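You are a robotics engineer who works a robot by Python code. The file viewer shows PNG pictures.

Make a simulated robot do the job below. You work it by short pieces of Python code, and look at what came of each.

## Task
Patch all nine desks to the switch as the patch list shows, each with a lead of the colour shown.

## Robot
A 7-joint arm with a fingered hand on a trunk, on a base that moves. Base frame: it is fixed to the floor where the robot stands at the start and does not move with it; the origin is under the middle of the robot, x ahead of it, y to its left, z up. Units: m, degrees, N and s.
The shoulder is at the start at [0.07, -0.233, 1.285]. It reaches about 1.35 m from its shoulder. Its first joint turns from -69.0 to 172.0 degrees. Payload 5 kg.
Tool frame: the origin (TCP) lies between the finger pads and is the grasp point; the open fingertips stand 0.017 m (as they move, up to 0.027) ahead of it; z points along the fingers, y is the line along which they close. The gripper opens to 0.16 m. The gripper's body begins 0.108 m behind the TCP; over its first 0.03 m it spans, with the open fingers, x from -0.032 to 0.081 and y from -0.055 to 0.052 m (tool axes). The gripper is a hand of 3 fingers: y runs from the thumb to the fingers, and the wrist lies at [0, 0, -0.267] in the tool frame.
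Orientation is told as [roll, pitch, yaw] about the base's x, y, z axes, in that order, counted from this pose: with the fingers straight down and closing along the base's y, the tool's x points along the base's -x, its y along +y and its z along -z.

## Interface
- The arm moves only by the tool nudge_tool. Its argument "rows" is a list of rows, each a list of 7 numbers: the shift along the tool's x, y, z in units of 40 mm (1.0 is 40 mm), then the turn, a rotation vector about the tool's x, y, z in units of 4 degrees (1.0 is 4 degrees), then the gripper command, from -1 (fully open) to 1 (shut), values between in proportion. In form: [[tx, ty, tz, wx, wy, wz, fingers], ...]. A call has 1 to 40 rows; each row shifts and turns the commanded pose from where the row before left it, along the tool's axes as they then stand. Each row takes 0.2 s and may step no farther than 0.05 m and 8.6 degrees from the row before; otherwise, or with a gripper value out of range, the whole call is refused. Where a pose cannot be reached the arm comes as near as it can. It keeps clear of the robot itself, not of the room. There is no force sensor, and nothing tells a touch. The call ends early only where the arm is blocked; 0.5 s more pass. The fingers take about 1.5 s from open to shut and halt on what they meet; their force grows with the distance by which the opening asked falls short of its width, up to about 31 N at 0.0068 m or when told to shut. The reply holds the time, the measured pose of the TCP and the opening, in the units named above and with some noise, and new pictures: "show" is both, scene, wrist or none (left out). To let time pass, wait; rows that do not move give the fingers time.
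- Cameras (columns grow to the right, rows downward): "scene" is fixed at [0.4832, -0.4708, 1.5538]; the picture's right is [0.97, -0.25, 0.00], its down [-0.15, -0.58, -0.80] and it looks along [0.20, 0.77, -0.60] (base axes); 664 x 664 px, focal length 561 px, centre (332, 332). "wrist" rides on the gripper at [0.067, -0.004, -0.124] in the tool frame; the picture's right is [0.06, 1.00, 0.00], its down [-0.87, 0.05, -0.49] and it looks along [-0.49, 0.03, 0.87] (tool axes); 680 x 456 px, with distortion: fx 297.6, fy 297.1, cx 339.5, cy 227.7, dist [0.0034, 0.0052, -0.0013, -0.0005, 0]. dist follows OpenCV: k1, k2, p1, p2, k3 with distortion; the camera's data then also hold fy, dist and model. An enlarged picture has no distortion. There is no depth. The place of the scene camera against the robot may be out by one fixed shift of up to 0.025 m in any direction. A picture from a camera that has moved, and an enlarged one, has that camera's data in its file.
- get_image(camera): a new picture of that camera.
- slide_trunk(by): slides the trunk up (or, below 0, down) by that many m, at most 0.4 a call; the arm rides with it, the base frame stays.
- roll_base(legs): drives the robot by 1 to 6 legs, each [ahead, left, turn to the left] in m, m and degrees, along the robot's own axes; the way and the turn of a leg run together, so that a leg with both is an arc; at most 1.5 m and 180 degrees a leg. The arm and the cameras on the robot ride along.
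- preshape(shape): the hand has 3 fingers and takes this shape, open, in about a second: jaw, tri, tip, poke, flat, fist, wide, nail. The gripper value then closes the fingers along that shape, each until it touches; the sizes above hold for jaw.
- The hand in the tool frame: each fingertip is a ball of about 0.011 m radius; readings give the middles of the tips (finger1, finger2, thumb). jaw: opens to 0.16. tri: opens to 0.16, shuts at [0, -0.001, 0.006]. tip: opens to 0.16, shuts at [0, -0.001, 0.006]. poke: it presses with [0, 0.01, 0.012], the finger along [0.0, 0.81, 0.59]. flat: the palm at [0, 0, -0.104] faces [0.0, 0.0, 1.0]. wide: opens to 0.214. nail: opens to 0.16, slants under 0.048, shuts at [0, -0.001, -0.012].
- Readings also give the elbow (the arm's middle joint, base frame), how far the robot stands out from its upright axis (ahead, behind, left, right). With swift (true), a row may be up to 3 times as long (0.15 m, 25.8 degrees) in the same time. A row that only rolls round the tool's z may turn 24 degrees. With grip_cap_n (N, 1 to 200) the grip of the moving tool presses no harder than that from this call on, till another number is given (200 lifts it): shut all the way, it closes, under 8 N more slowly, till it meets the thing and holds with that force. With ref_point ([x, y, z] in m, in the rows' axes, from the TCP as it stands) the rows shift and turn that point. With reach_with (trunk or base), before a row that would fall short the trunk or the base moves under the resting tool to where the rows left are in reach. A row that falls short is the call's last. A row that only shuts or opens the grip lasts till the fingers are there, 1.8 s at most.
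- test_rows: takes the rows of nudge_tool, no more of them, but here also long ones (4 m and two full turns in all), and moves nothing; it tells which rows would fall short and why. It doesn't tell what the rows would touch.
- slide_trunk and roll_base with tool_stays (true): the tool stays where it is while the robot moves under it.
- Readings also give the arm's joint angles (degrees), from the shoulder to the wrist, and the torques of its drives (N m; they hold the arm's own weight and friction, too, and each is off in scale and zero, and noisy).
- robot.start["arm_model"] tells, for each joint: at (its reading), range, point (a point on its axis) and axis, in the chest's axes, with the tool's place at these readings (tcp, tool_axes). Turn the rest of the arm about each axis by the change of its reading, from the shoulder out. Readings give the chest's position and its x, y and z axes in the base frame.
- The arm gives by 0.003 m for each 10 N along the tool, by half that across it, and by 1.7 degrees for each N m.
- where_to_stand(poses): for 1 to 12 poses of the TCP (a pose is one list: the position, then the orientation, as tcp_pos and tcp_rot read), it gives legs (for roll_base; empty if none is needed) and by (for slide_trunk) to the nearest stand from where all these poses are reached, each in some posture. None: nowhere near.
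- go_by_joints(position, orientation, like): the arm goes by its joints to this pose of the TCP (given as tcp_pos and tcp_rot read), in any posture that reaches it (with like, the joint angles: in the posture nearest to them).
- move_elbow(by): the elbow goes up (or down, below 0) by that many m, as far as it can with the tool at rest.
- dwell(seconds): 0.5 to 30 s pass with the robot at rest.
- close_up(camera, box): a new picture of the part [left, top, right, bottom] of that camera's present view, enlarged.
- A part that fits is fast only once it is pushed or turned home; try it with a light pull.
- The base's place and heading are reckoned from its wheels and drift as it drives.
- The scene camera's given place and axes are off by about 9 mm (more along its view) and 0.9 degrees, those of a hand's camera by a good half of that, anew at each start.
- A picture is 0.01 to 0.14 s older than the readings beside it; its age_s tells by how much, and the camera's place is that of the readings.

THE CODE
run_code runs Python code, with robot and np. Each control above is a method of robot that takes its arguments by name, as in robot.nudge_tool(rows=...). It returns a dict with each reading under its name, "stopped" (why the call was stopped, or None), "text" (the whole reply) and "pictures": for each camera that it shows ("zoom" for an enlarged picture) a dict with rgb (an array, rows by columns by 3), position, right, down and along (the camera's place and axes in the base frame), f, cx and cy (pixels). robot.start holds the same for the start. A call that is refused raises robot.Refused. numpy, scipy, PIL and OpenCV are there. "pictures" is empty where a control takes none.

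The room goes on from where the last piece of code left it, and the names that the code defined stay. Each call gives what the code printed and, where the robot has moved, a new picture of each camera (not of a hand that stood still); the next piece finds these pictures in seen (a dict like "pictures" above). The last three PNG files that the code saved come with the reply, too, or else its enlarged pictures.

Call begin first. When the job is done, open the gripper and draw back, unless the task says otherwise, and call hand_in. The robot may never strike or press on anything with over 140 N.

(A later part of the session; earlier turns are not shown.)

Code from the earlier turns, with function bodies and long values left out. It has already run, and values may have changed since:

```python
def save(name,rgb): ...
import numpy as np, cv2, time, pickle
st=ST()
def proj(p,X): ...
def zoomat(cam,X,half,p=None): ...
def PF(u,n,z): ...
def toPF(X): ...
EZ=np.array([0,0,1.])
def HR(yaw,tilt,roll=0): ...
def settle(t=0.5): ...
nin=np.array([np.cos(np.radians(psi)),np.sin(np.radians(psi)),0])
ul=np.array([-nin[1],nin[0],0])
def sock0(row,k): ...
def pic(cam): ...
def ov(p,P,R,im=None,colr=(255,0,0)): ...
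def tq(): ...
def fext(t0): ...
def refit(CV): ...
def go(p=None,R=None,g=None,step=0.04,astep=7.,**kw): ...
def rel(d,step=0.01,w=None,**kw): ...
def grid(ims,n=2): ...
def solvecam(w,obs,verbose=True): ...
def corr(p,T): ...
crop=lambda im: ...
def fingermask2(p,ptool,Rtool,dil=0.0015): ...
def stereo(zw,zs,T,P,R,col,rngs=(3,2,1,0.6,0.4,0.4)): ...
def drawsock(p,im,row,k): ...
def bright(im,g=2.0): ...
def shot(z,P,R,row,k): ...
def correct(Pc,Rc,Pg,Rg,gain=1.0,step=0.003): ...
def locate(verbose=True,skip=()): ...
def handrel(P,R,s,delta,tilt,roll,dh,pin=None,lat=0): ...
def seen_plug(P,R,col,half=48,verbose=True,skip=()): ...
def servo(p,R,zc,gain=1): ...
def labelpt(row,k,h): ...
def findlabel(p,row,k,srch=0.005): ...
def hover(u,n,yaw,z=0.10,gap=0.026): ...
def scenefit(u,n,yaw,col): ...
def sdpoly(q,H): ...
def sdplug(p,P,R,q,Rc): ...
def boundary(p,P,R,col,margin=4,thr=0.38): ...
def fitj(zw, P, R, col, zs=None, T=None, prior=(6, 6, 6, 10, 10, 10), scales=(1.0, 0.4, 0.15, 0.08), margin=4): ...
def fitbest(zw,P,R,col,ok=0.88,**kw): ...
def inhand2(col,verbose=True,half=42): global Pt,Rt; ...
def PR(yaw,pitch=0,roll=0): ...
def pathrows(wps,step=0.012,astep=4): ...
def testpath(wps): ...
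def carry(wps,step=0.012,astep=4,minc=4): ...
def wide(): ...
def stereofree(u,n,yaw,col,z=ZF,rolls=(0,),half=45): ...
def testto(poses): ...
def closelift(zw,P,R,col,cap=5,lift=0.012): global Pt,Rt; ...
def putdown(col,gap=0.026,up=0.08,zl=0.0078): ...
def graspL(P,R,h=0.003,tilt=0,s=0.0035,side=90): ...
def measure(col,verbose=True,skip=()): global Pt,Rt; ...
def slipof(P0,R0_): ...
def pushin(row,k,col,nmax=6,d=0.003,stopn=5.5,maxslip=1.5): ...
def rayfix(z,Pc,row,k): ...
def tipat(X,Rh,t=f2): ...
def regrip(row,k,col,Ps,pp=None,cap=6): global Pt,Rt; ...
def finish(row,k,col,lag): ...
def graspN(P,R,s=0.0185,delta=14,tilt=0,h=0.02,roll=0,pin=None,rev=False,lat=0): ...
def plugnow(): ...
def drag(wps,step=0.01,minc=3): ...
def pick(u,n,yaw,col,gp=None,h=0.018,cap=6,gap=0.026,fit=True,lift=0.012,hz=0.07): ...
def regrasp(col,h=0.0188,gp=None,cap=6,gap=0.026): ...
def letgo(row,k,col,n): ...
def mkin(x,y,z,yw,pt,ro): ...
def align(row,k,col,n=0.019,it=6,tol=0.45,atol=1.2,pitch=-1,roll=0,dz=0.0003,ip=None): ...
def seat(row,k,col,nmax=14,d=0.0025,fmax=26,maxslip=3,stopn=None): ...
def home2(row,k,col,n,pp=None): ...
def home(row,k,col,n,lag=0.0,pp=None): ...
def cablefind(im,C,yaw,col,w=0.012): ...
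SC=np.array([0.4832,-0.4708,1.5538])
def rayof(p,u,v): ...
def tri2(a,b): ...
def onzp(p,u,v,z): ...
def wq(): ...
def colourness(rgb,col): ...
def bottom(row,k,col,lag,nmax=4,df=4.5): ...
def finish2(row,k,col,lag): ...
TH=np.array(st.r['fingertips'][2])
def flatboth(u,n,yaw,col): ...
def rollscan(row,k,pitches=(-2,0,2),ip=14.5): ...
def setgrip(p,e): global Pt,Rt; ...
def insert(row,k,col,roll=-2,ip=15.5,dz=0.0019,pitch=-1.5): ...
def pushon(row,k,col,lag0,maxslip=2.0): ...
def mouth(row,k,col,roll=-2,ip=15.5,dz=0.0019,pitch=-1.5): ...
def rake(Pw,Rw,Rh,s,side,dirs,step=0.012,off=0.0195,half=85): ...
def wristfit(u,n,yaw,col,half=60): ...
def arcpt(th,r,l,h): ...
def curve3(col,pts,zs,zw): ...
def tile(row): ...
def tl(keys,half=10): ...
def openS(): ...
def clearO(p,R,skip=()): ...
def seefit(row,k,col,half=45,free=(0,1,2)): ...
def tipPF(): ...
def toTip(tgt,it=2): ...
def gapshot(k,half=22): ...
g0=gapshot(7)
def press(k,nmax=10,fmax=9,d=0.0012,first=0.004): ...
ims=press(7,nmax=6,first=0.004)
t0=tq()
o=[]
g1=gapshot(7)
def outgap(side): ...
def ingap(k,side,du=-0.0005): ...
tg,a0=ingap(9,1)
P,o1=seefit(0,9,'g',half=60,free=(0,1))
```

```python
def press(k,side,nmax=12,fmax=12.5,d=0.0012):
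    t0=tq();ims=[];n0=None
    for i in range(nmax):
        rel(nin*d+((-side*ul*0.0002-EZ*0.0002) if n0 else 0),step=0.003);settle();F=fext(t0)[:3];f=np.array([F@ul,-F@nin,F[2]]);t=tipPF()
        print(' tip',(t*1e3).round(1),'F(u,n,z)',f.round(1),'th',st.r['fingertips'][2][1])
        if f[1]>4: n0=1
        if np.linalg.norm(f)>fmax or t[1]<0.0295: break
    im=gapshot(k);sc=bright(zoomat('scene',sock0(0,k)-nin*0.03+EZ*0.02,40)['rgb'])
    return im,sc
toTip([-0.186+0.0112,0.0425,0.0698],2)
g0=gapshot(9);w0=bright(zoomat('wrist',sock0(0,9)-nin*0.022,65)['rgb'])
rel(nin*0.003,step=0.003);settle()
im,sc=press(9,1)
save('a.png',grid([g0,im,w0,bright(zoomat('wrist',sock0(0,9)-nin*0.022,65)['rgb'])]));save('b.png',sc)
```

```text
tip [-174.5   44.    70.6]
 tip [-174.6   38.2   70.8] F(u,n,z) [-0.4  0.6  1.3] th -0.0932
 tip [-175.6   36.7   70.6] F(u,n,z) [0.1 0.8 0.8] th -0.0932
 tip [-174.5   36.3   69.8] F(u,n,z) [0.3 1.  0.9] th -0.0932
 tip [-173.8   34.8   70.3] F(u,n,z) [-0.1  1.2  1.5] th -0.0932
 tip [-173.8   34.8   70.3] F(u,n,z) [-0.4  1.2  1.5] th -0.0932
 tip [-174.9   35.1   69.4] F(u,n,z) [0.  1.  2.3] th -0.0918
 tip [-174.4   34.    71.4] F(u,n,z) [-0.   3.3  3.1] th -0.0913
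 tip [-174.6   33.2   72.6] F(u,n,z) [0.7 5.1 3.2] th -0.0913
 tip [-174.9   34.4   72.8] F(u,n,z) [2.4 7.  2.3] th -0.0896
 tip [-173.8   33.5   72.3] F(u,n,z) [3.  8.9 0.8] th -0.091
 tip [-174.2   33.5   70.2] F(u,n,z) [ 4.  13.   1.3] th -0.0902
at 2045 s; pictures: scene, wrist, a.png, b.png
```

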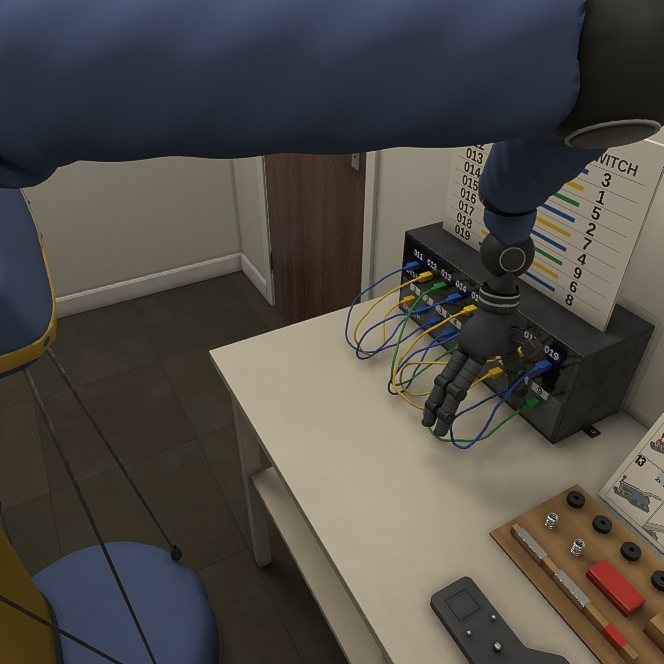

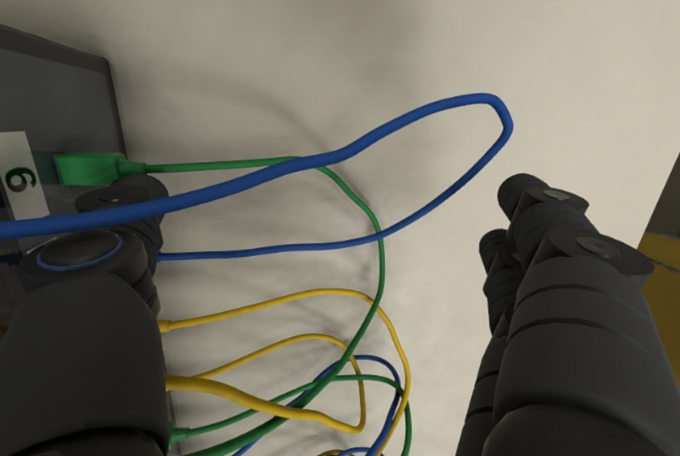

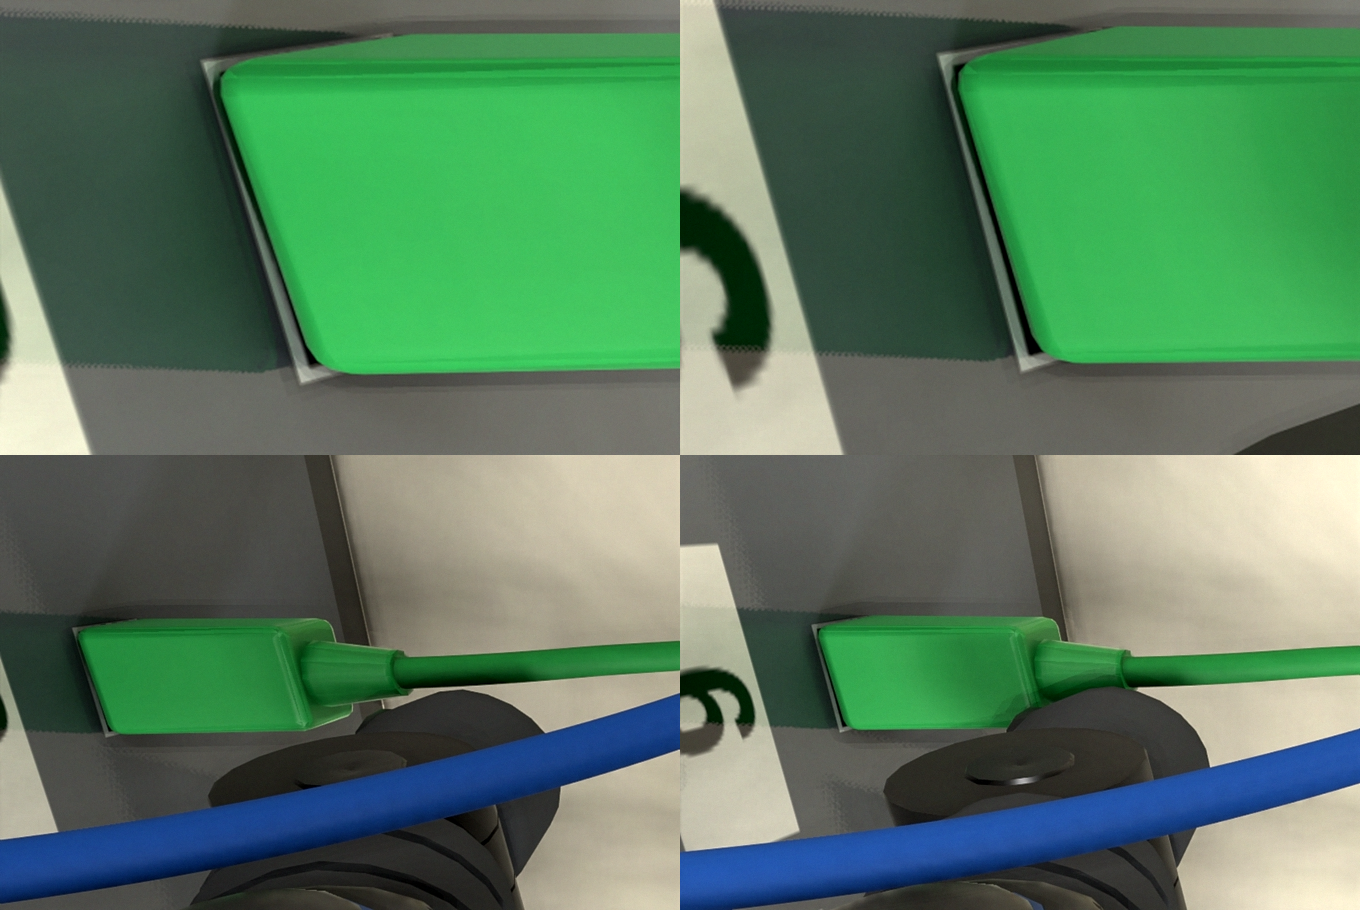

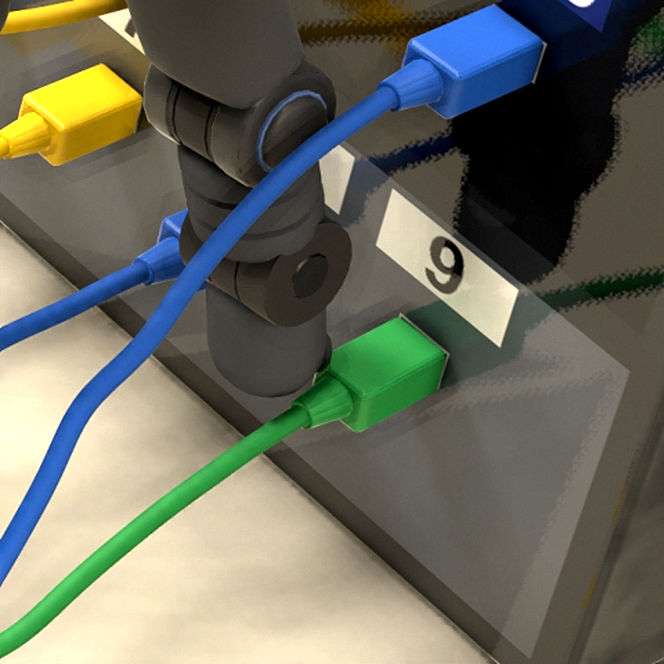

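```python
t0=tq();o=[]
for i in range(3):
    rel(nin*0.0009+ul*0.0005+EZ*0.0003,step=0.003);settle();F=fext(t0)[:3];print((tipPF()*1e3).round(1),np.array([F@ul,-F@nin,F[2]]).round(1),st.r['fingertips'][2]);o.append(gapshot(9))
    if -F@nin>4.5: break
save('a.png',grid([g0]+o))
```

```text
[-172.6   31.8   70.9] [ 0.3  0.9 -1.5] [-0.0003, -0.0915, 0.0044]
[-172.9   32.2   72.3] [ 0.5  1.8 -1.7] [-0.0005, -0.0904, 0.0047]
[-174.8   33.3   69.7] [-0.4  3.7 -0.9] [0.0002, -0.0886, 0.0067]
at 2049 s; pictures: scene, wrist, a.png
```

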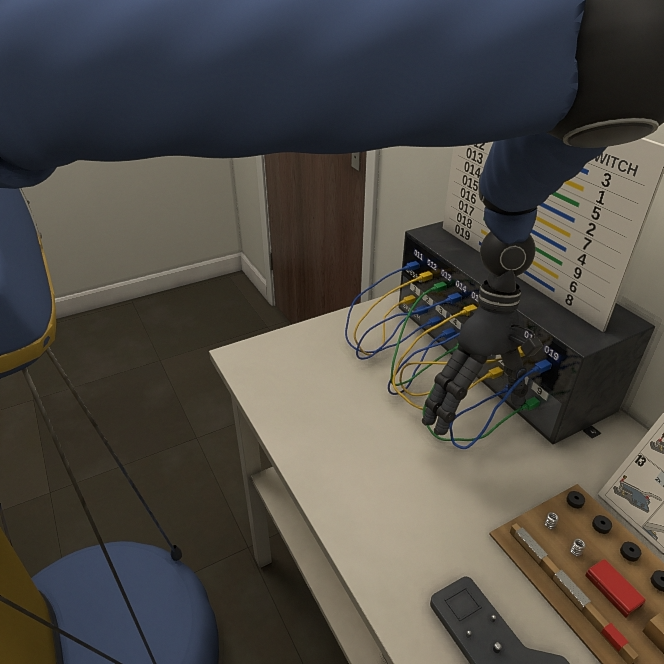

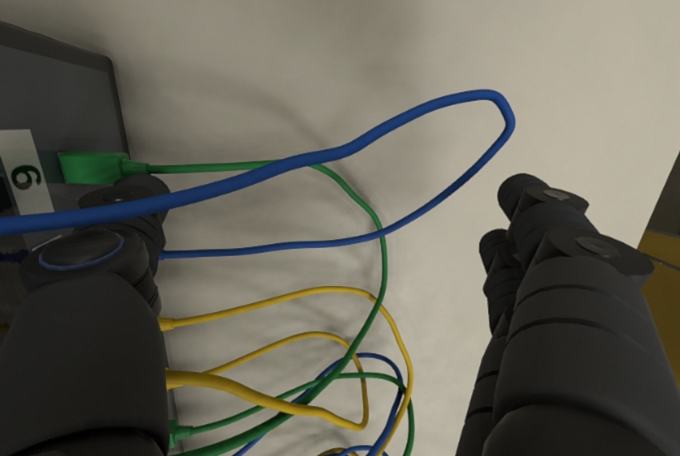

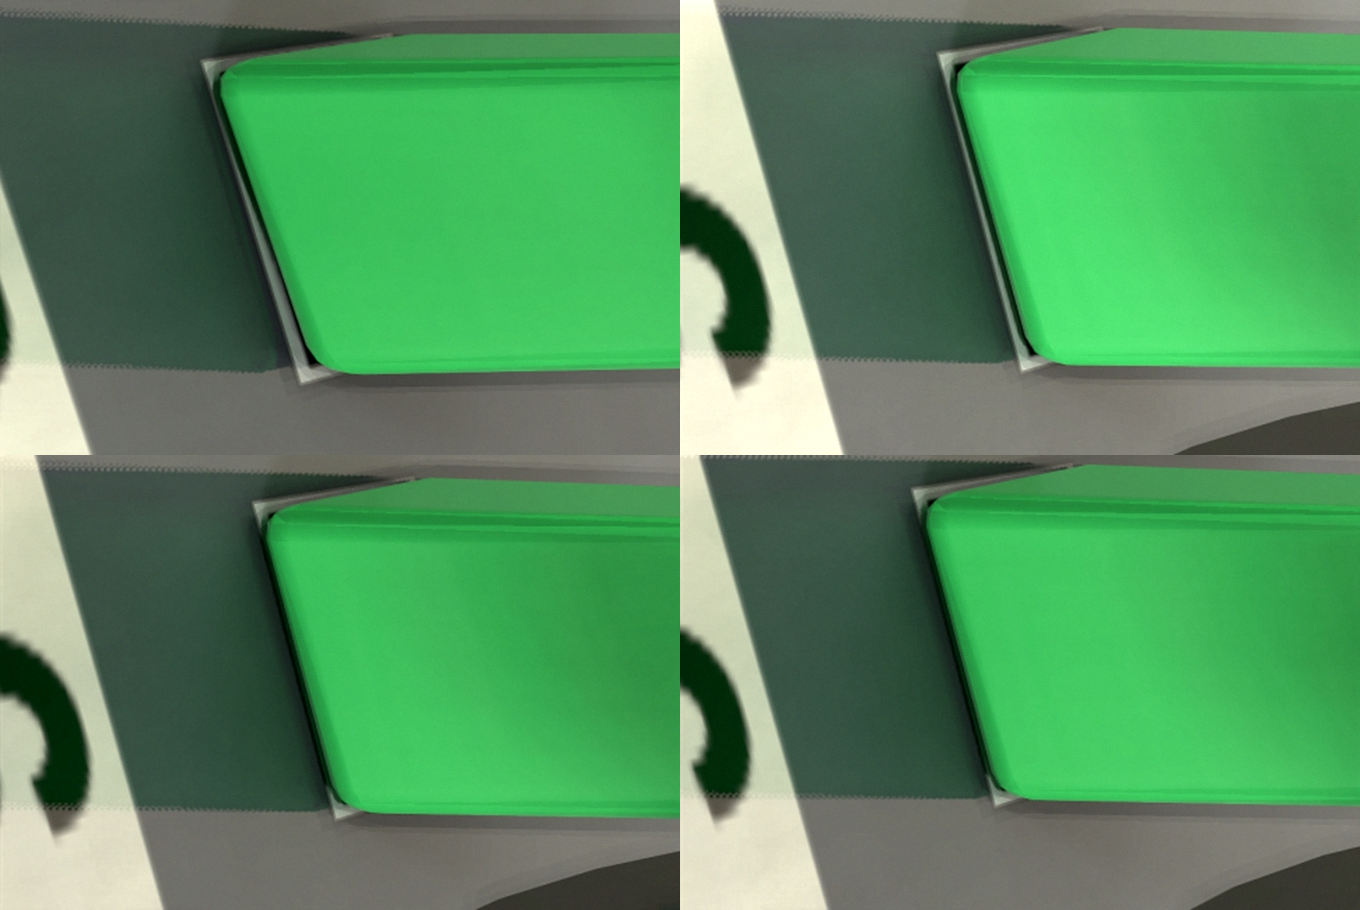

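```python
rel(-nin*0.017,step=0.003);settle();g1=gapshot(9)
outgap(1)
tg,a0=ingap(8,-1,du=-0.0012)
print(tg)
save('a.png',grid([g1,a0,bright(zoomat('wrist',sock0(0,8)-nin*0.022,75)['rgb'])]));save('b.png',bright(zoomat('scene',sock0(0,8)-nin*0.03+EZ*0.04,60)['rgb']))
```

```text
{'table': (57.8, 30), 'panel': (28.0, 34), 'list': (94.0, 53), 'plugs': (10.9, 39), 'upcab': (0.1, 41)}
elbow-SC 0.288
[-150.5   45.3   84.1]
[-0.1498  0.0345  0.0698]
at 2063 s; pictures: scene, wrist, a.png, b.png
```

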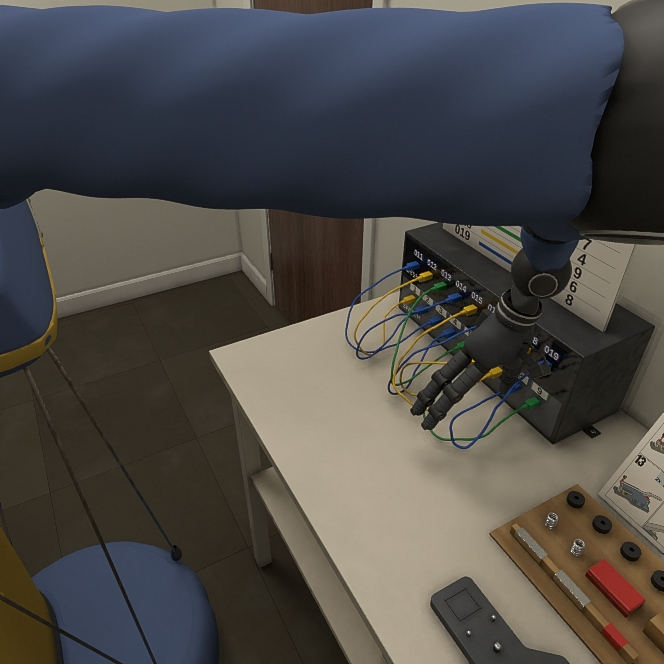

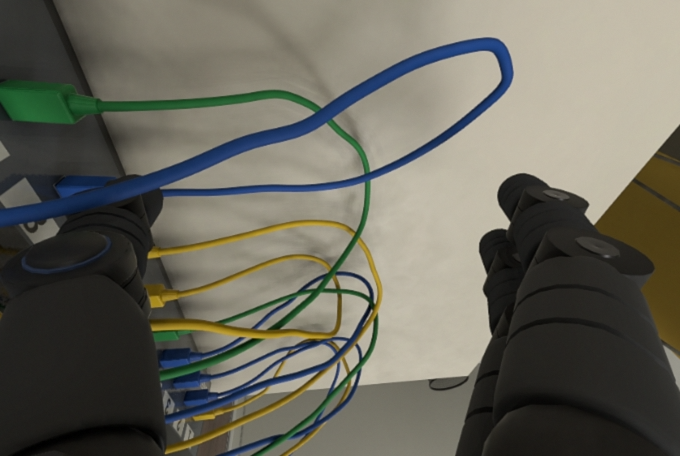

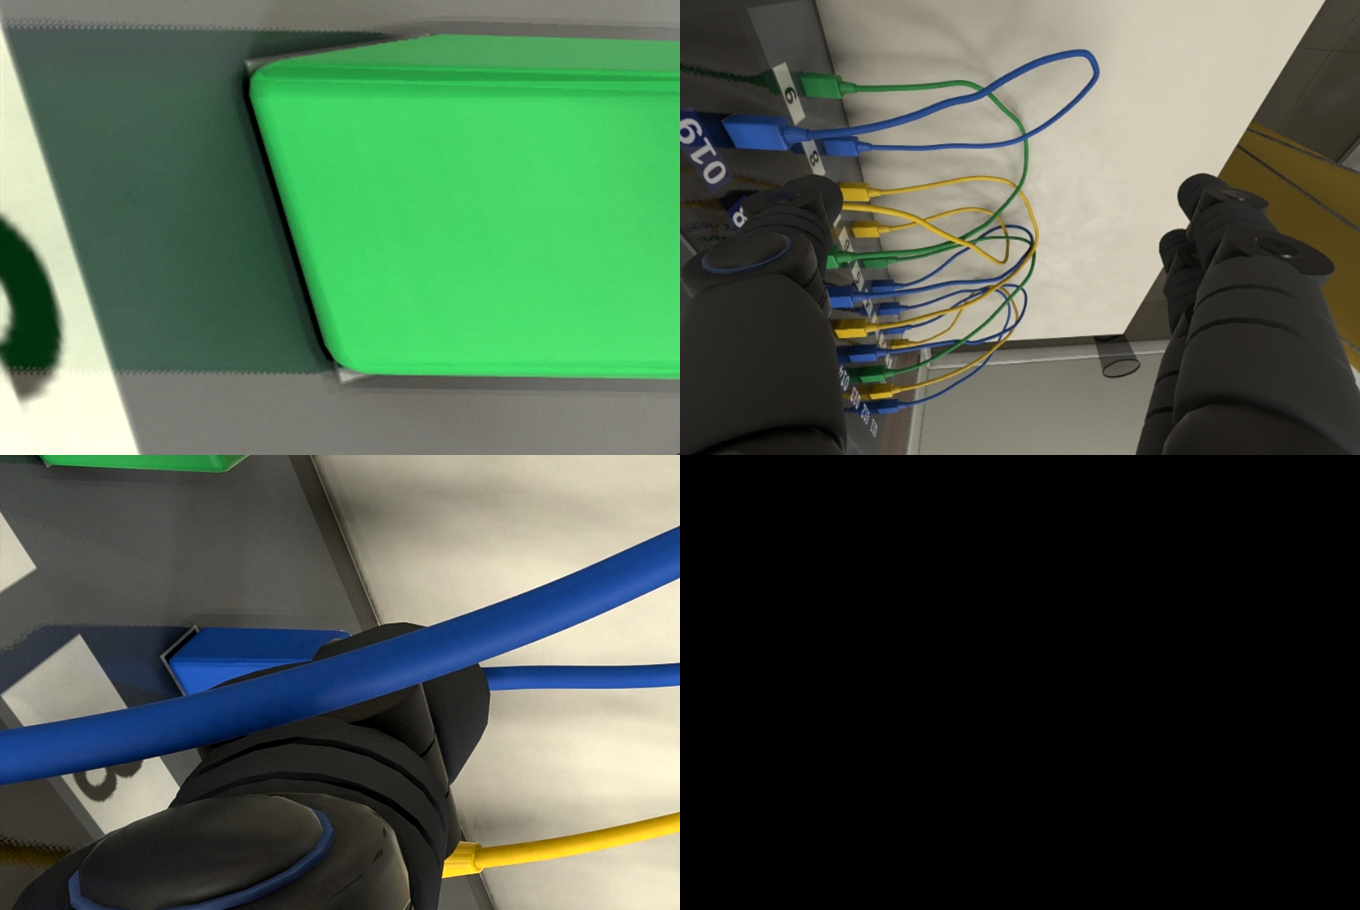

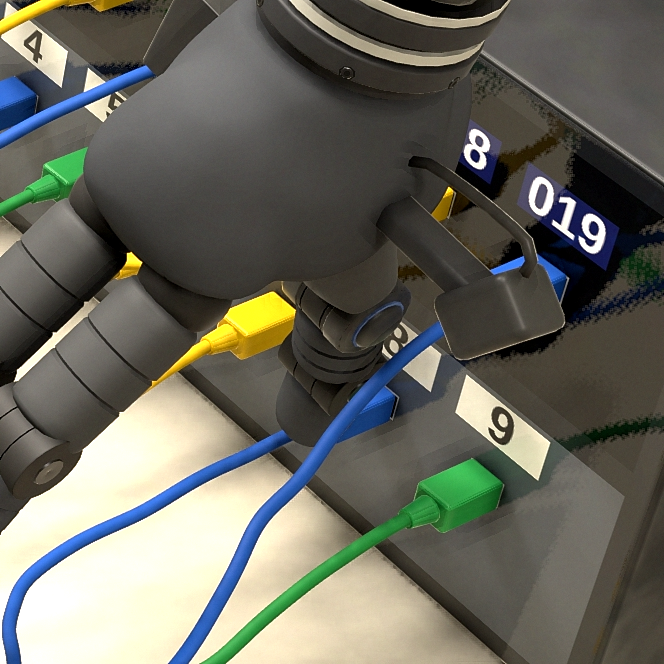

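```python
z8=zoomat('wrist',sock0(0,8)-nin*0.012,45);z7=zoomat('wrist',sock0(0,9)-nin*0.02,50)
save('a.png',grid([bright(ov(z8,sock0(0,8)-nin*0.0007,PR(0))),bright(ov(z7,sock0(0,9)-nin*0.0003,PR(0)))]))
for z_,k in ((z8,8),(z7,9)):
    q=proj(z_,np.array([sock0(0,k),sock0(0,k)+ul*0.001,sock0(0,k)-nin*0.001,sock0(0,k)+EZ*0.001]));print((q[1:]-q[0]).round(1))
```

```text
[[ 4.7  7.9]
 [10.7  0.1]
 [-5.5  5.3]]
[[ 6.3 10.6]
 [12.   0.6]
 [-7.4  3.6]]
at 2063 s; pictures: a.png
```

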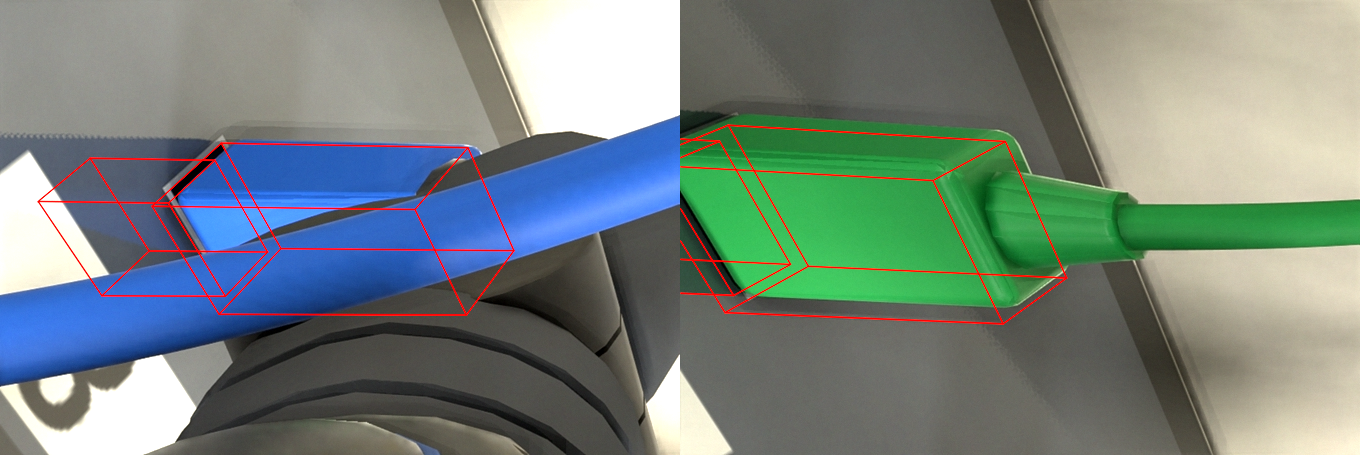

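```python
def press(k,side,nmax=15,fmax=14.5,d=0.0012):
    t0=tq();ims=[];n0=None
    for i in range(nmax):
        rel(nin*d+((side*ul*0.0001) if n0 else 0),step=0.003);settle();F=fext(t0)[:3];f=np.array([F@ul,-F@nin,F[2]]);t=tipPF()
        print(' tip',(t*1e3).round(1),'F(u,n,z)',f.round(1),'th',st.r['fingertips'][2][1])
        if f[1]>4: n0=1
        if np.linalg.norm(f)>fmax or t[1]<0.029: break
    im=gapshot(k);sc=bright(zoomat('scene',sock0(0,k)-nin*0.03+EZ*0.02,40)['rgb'])
    return im,sc
toTip([-0.1507,0.0425,0.0698],2)
g0=gapshot(8)
rel(nin*0.003,step=0.003);settle()
im,sc=press(8,-1)
save('a.png',grid([g0,im]));save('b.png',sc)
```

```text
tip [-150.7   42.5   67.6]
 tip [-151.6   37.5   67.4] F(u,n,z) [ 1.1 -0.9 -1.7] th -0.0923
 tip [-152.1   36.5   68.5] F(u,n,z) [ 0.7 -1.  -2.2] th -0.0923
 tip [-150.9   34.4   67.7] F(u,n,z) [ 0.5 -0.2 -1.1] th -0.0923
 tip [-151.3   34.9   67.4] F(u,n,z) [ 1.  -0.8 -2.2] th -0.0923
 tip [-151.1   34.5   68.6] F(u,n,z) [ 0.5 -0.2 -2.4] th -0.091
 tip [-152.3   34.9   68.8] F(u,n,z) [ 0.3  2.2 -1.3] th -0.091
 tip [-152.4   34.9   68.8] F(u,n,z) [ 0.4  3.8 -2.3] th -0.091
 tip [-152.    33.1   69. ] F(u,n,z) [ 0.8  5.8 -4.3] th -0.0912
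 tip [-152.9   32.9   68.3] F(u,n,z) [ 0.5  7.1 -6. ] th -0.0912
 tip [-151.9   32.5   68.9] F(u,n,z) [-0.6 11.4 -4.4] th -0.0913
 tip [-153.2   32.5   68.7] F(u,n,z) [ 0.3 15.1 -4. ] th -0.0907
at 2079 s; pictures: scene, wrist, a.png, b.png
```

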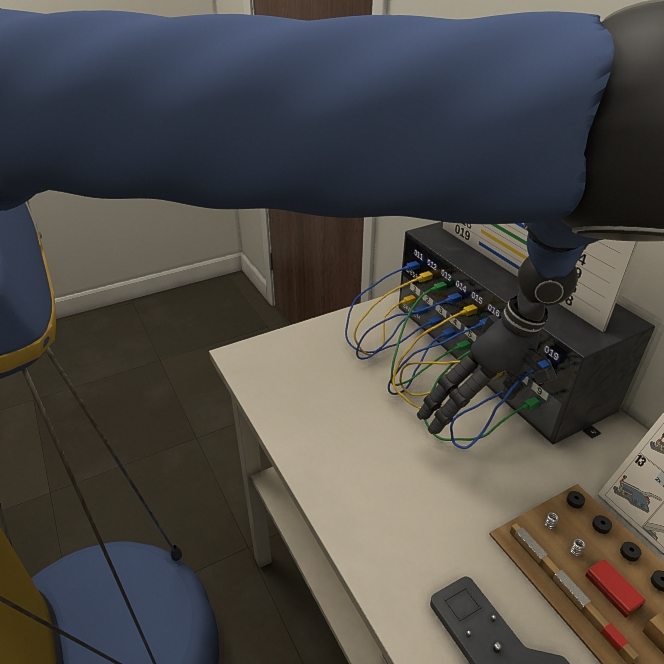

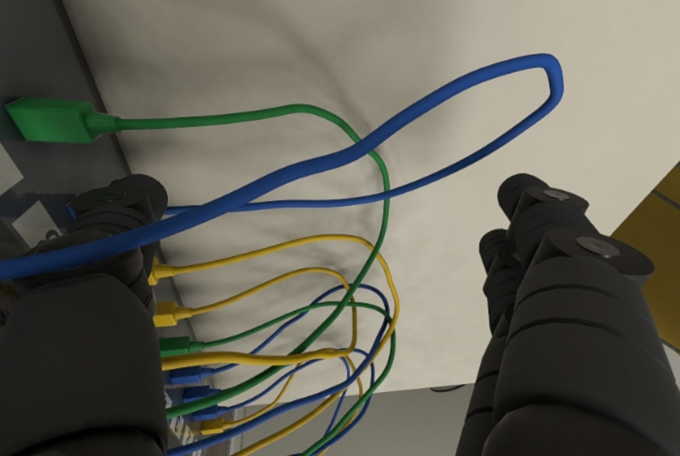

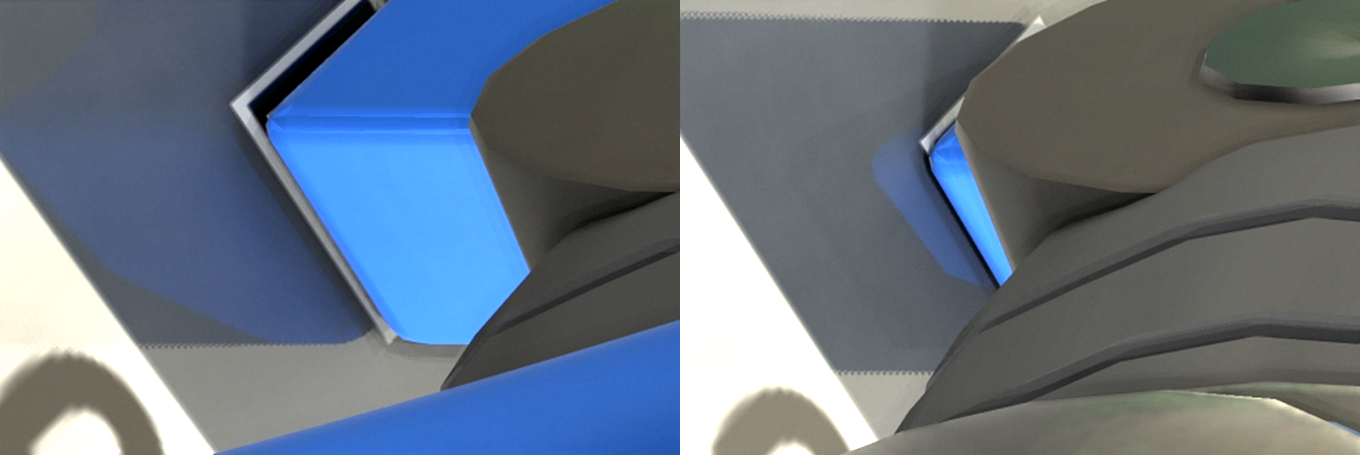

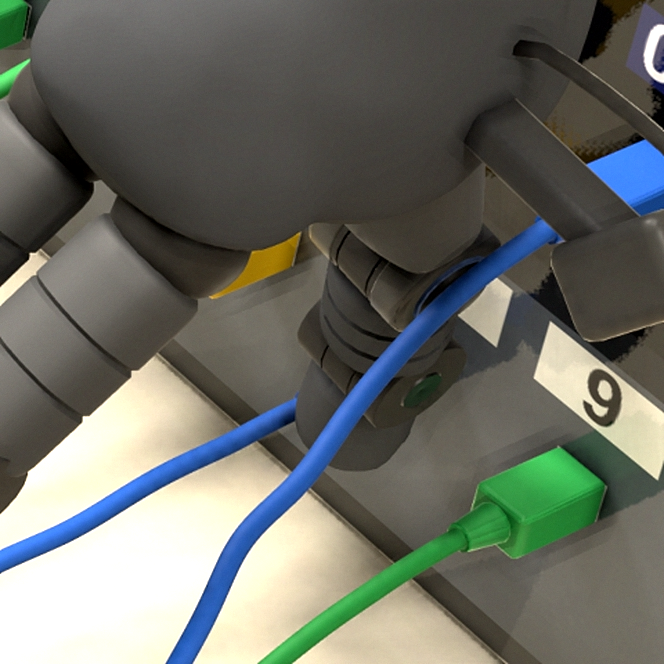

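```python
rel(-nin*0.017,step=0.003);settle();g1=gapshot(8)
outgap(-1)
def survey(us,half=13):
    out={}
    Rh=HR(90,-10,8)
    for u in us:
        go(tipat(PF(u,0.05,0.19),Rh,TH),Rh,step=0.012,astep=3);settle();w=pic('wrist')
        for row in (0,1):
            for k in range(1,10):
                x,y=proj(w,sock0(row,k))[0]
                if 20<x<300 and 22<y<160:
                    hh=half if row==0 else half*1.5
                    z=zoomat('wrist',sock0(row,k)-nin*0.003+EZ*0.003,hh);im=bright(z['rgb']);h,w_=im.shape[:2];im=np.ascontiguousarray(im[:,(w_-h)//2:(w_+h)//2])
                    out.setdefault((row,k),[]).append(cv2.resize(im,(300,300)))
    return out
SV=survey([-0.138,-0.069,0.0,0.069,0.138,0.207,0.25])
print({k:len(v) for k,v in SV.items()})
def sheet(row):
    o=[]
    for k in range(1,10):
        for im in SV.get((row,k),[])[:2]:
            im=im.copy();cv2.putText(im,f'{row},{k}',(5,22),0,0.7,(255,0,0),2);o.append(im)
    while len(o)%4: o.append(np.zeros_like(o[0]))
    return np.vstack([np.hstack(o[i:i+4]) for i in range(0,len(o),4)])
save('a.png',sheet(0));save('b.png',sheet(1))
```

```text
{(0, 9): 1, (1, 9): 1, (0, 7): 2, (0, 8): 1, (1, 7): 1, (1, 8): 1, (0, 5): 2, (0, 6): 1, (1, 6): 1, (0, 4): 2, (1, 4): 1, (1, 5): 1, (0, 2): 2, (0, 3): 1, (1, 3): 1, (0, 1): 2, (1, 1): 2, (1, 2): 1}
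at 2103 s; pictures: scene, wrist, a.png, b.png
```

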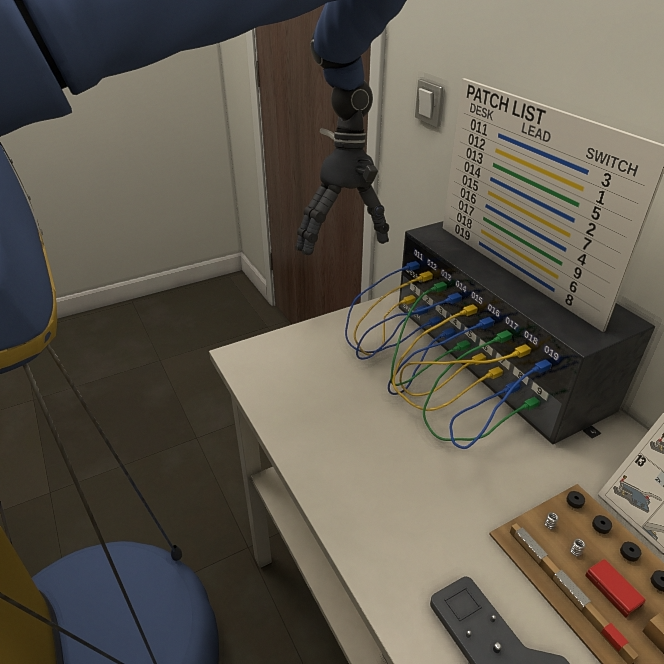

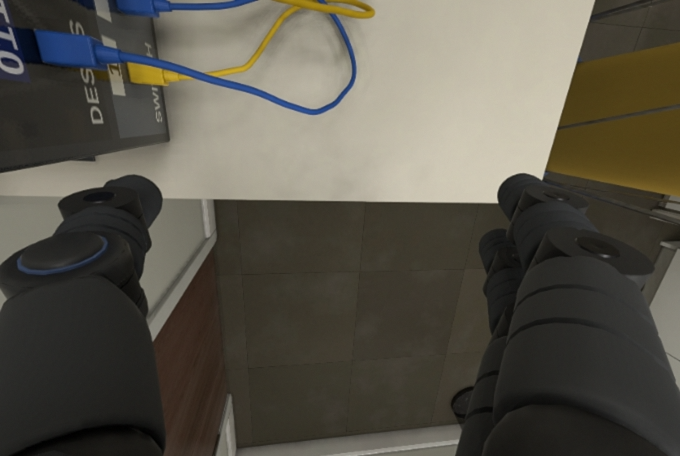

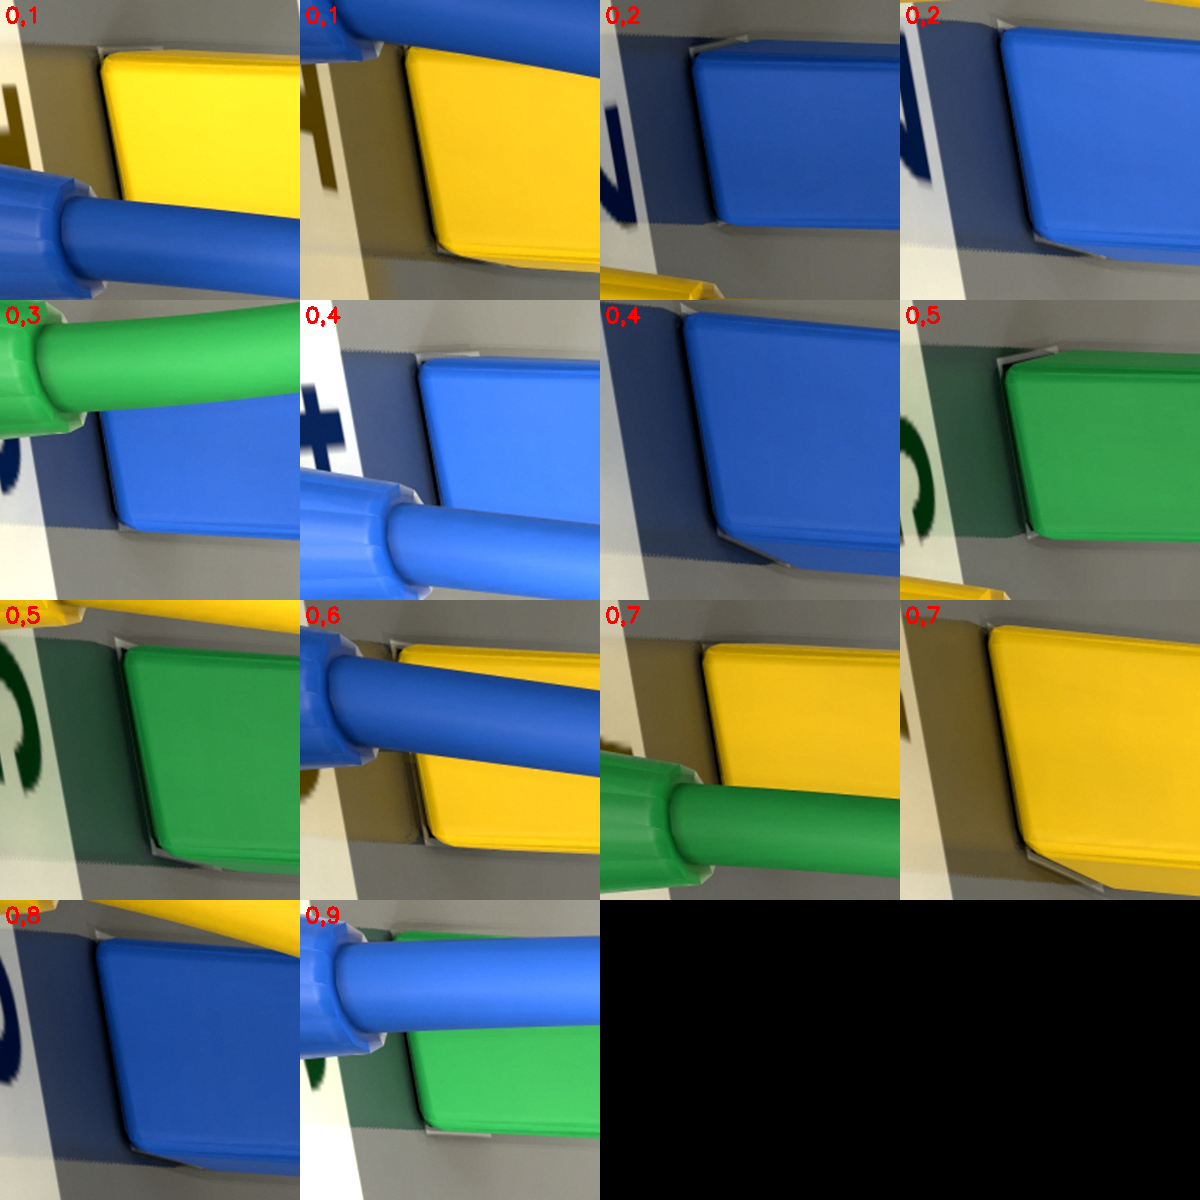

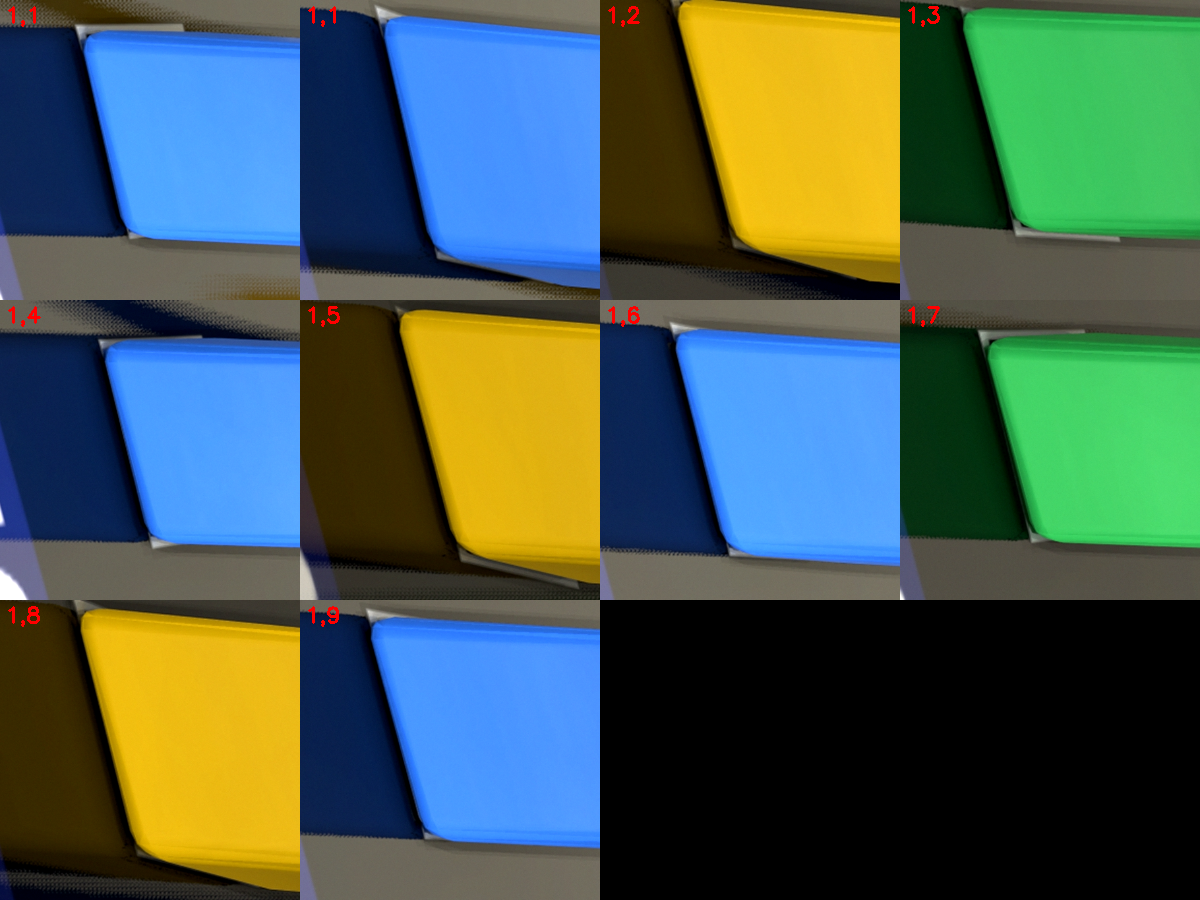

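```python
tg,a0=ingap(5,1,du=-0.0008)
z5=zoomat('wrist',sock0(0,5)-nin*0.018,60)
q=proj(z5,np.array([sock0(0,5),sock0(0,5)+ul*0.001,sock0(0,5)-nin*0.001]));print((q[1:]-q[0]).round(1),tg)
save('a.png',grid([a0,bright(ov(z5,sock0(0,5)-nin*0.0005,PR(0)))]));save('b.png',bright(zoomat('scene',sock0(0,5)-nin*0.1+EZ*0.04,90)['rgb']))
```

```text
{'table': (57.8, 30), 'panel': (28.0, 34), 'list': (94.0, 53), 'plugs': (10.6, 39), 'upcab': (1.9, 39)}
elbow-SC 0.556
[14.3 44.5 84.9]
[[2.1 7.5]
 [8.5 0.2]] [0.0098 0.0345 0.0698]
at 2113 s; pictures: scene, wrist, a.png, b.png
```

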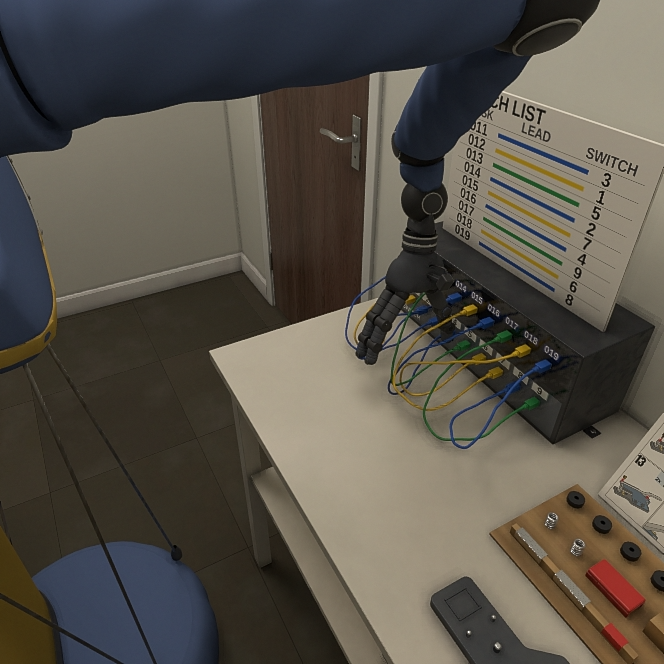

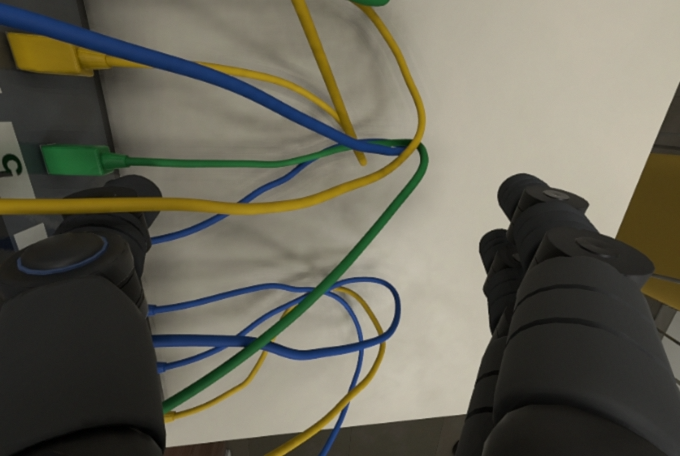

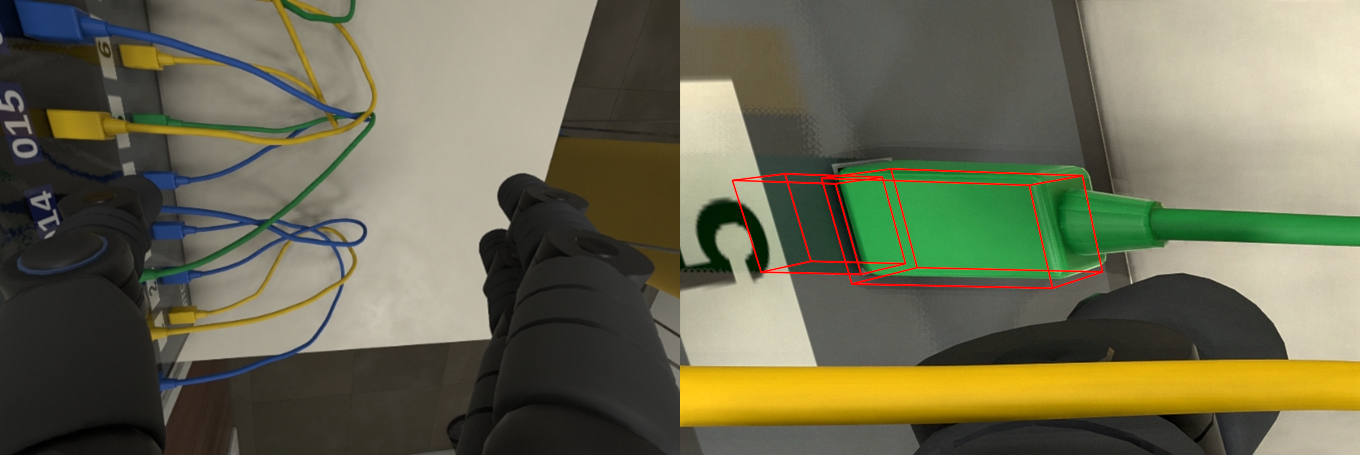

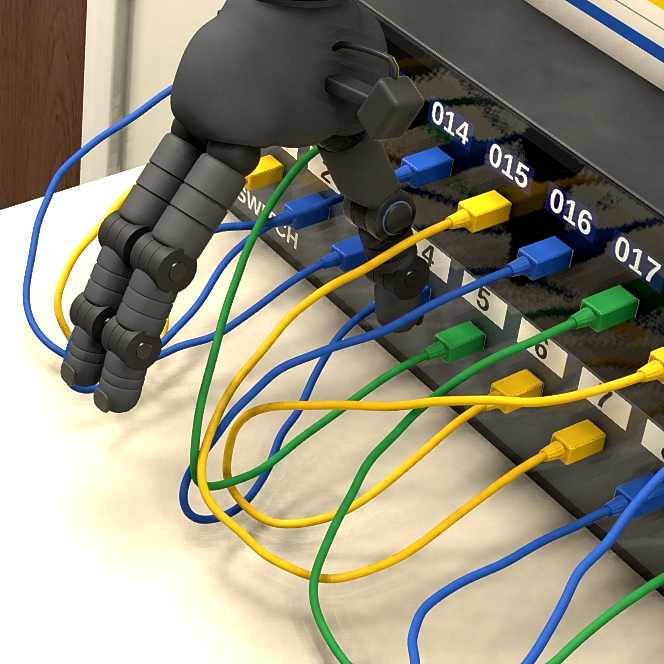

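```python
toTip([-0.0014+0.0120,0.0425,0.0692],2)
g0=gapshot(5)
rel(nin*0.003,step=0.003);settle()
im,sc=press(5,1)
rel(-nin*0.016,step=0.003);settle();g1=gapshot(5)
save('a.png',grid([g0,im,g1]));save('b.png',sc)
```

```text
tip [11.1 41.8 69. ]
 tip [10.4 39.3 69.3] F(u,n,z) [ 0.5 -0.4 -1. ] th -0.092
 tip [11.7 37.2 68.8] F(u,n,z) [ 0.6 -0.8 -1.6] th -0.092
 tip [11.7 37.1 68.8] F(u,n,z) [-0.1 -0.6 -0.9] th -0.092
 tip [11.1 36.5 68.2] F(u,n,z) [0.4 0.9 0.3] th -0.092
 tip [10.3 34.7 70.8] F(u,n,z) [ 1.1 -0.6 -1.8] th -0.092
 tip [12.4 35.4 69.3] F(u,n,z) [-0.7  0.6 -0. ] th -0.0896
 tip [11.1 34.3 68.5] F(u,n,z) [1.1 2.9 0.5] th -0.0903
 tip [11.2 34.2 68.7] F(u,n,z) [ 1.   4.2 -1.6] th -0.0903
 tip [11.2 33.8 68.1] F(u,n,z) [ 2.2  6.8 -1.5] th -0.0913
 tip [11.2 33.1 69.5] F(u,n,z) [ 2.4  8.7 -1.9] th -0.0918
 tip [11.2 35.  68.8] F(u,n,z) [ 3.5 11.  -2.5] th -0.0894
 tip [13.4 32.1 67.7] F(u,n,z) [ 3.5 12.8 -3.9] th -0.0909
 tip [13.8 31.4 68.1] F(u,n,z) [ 3.  16.  -1.4] th -0.0902
at 2133 s; pictures: scene, wrist, a.png, b.png
```

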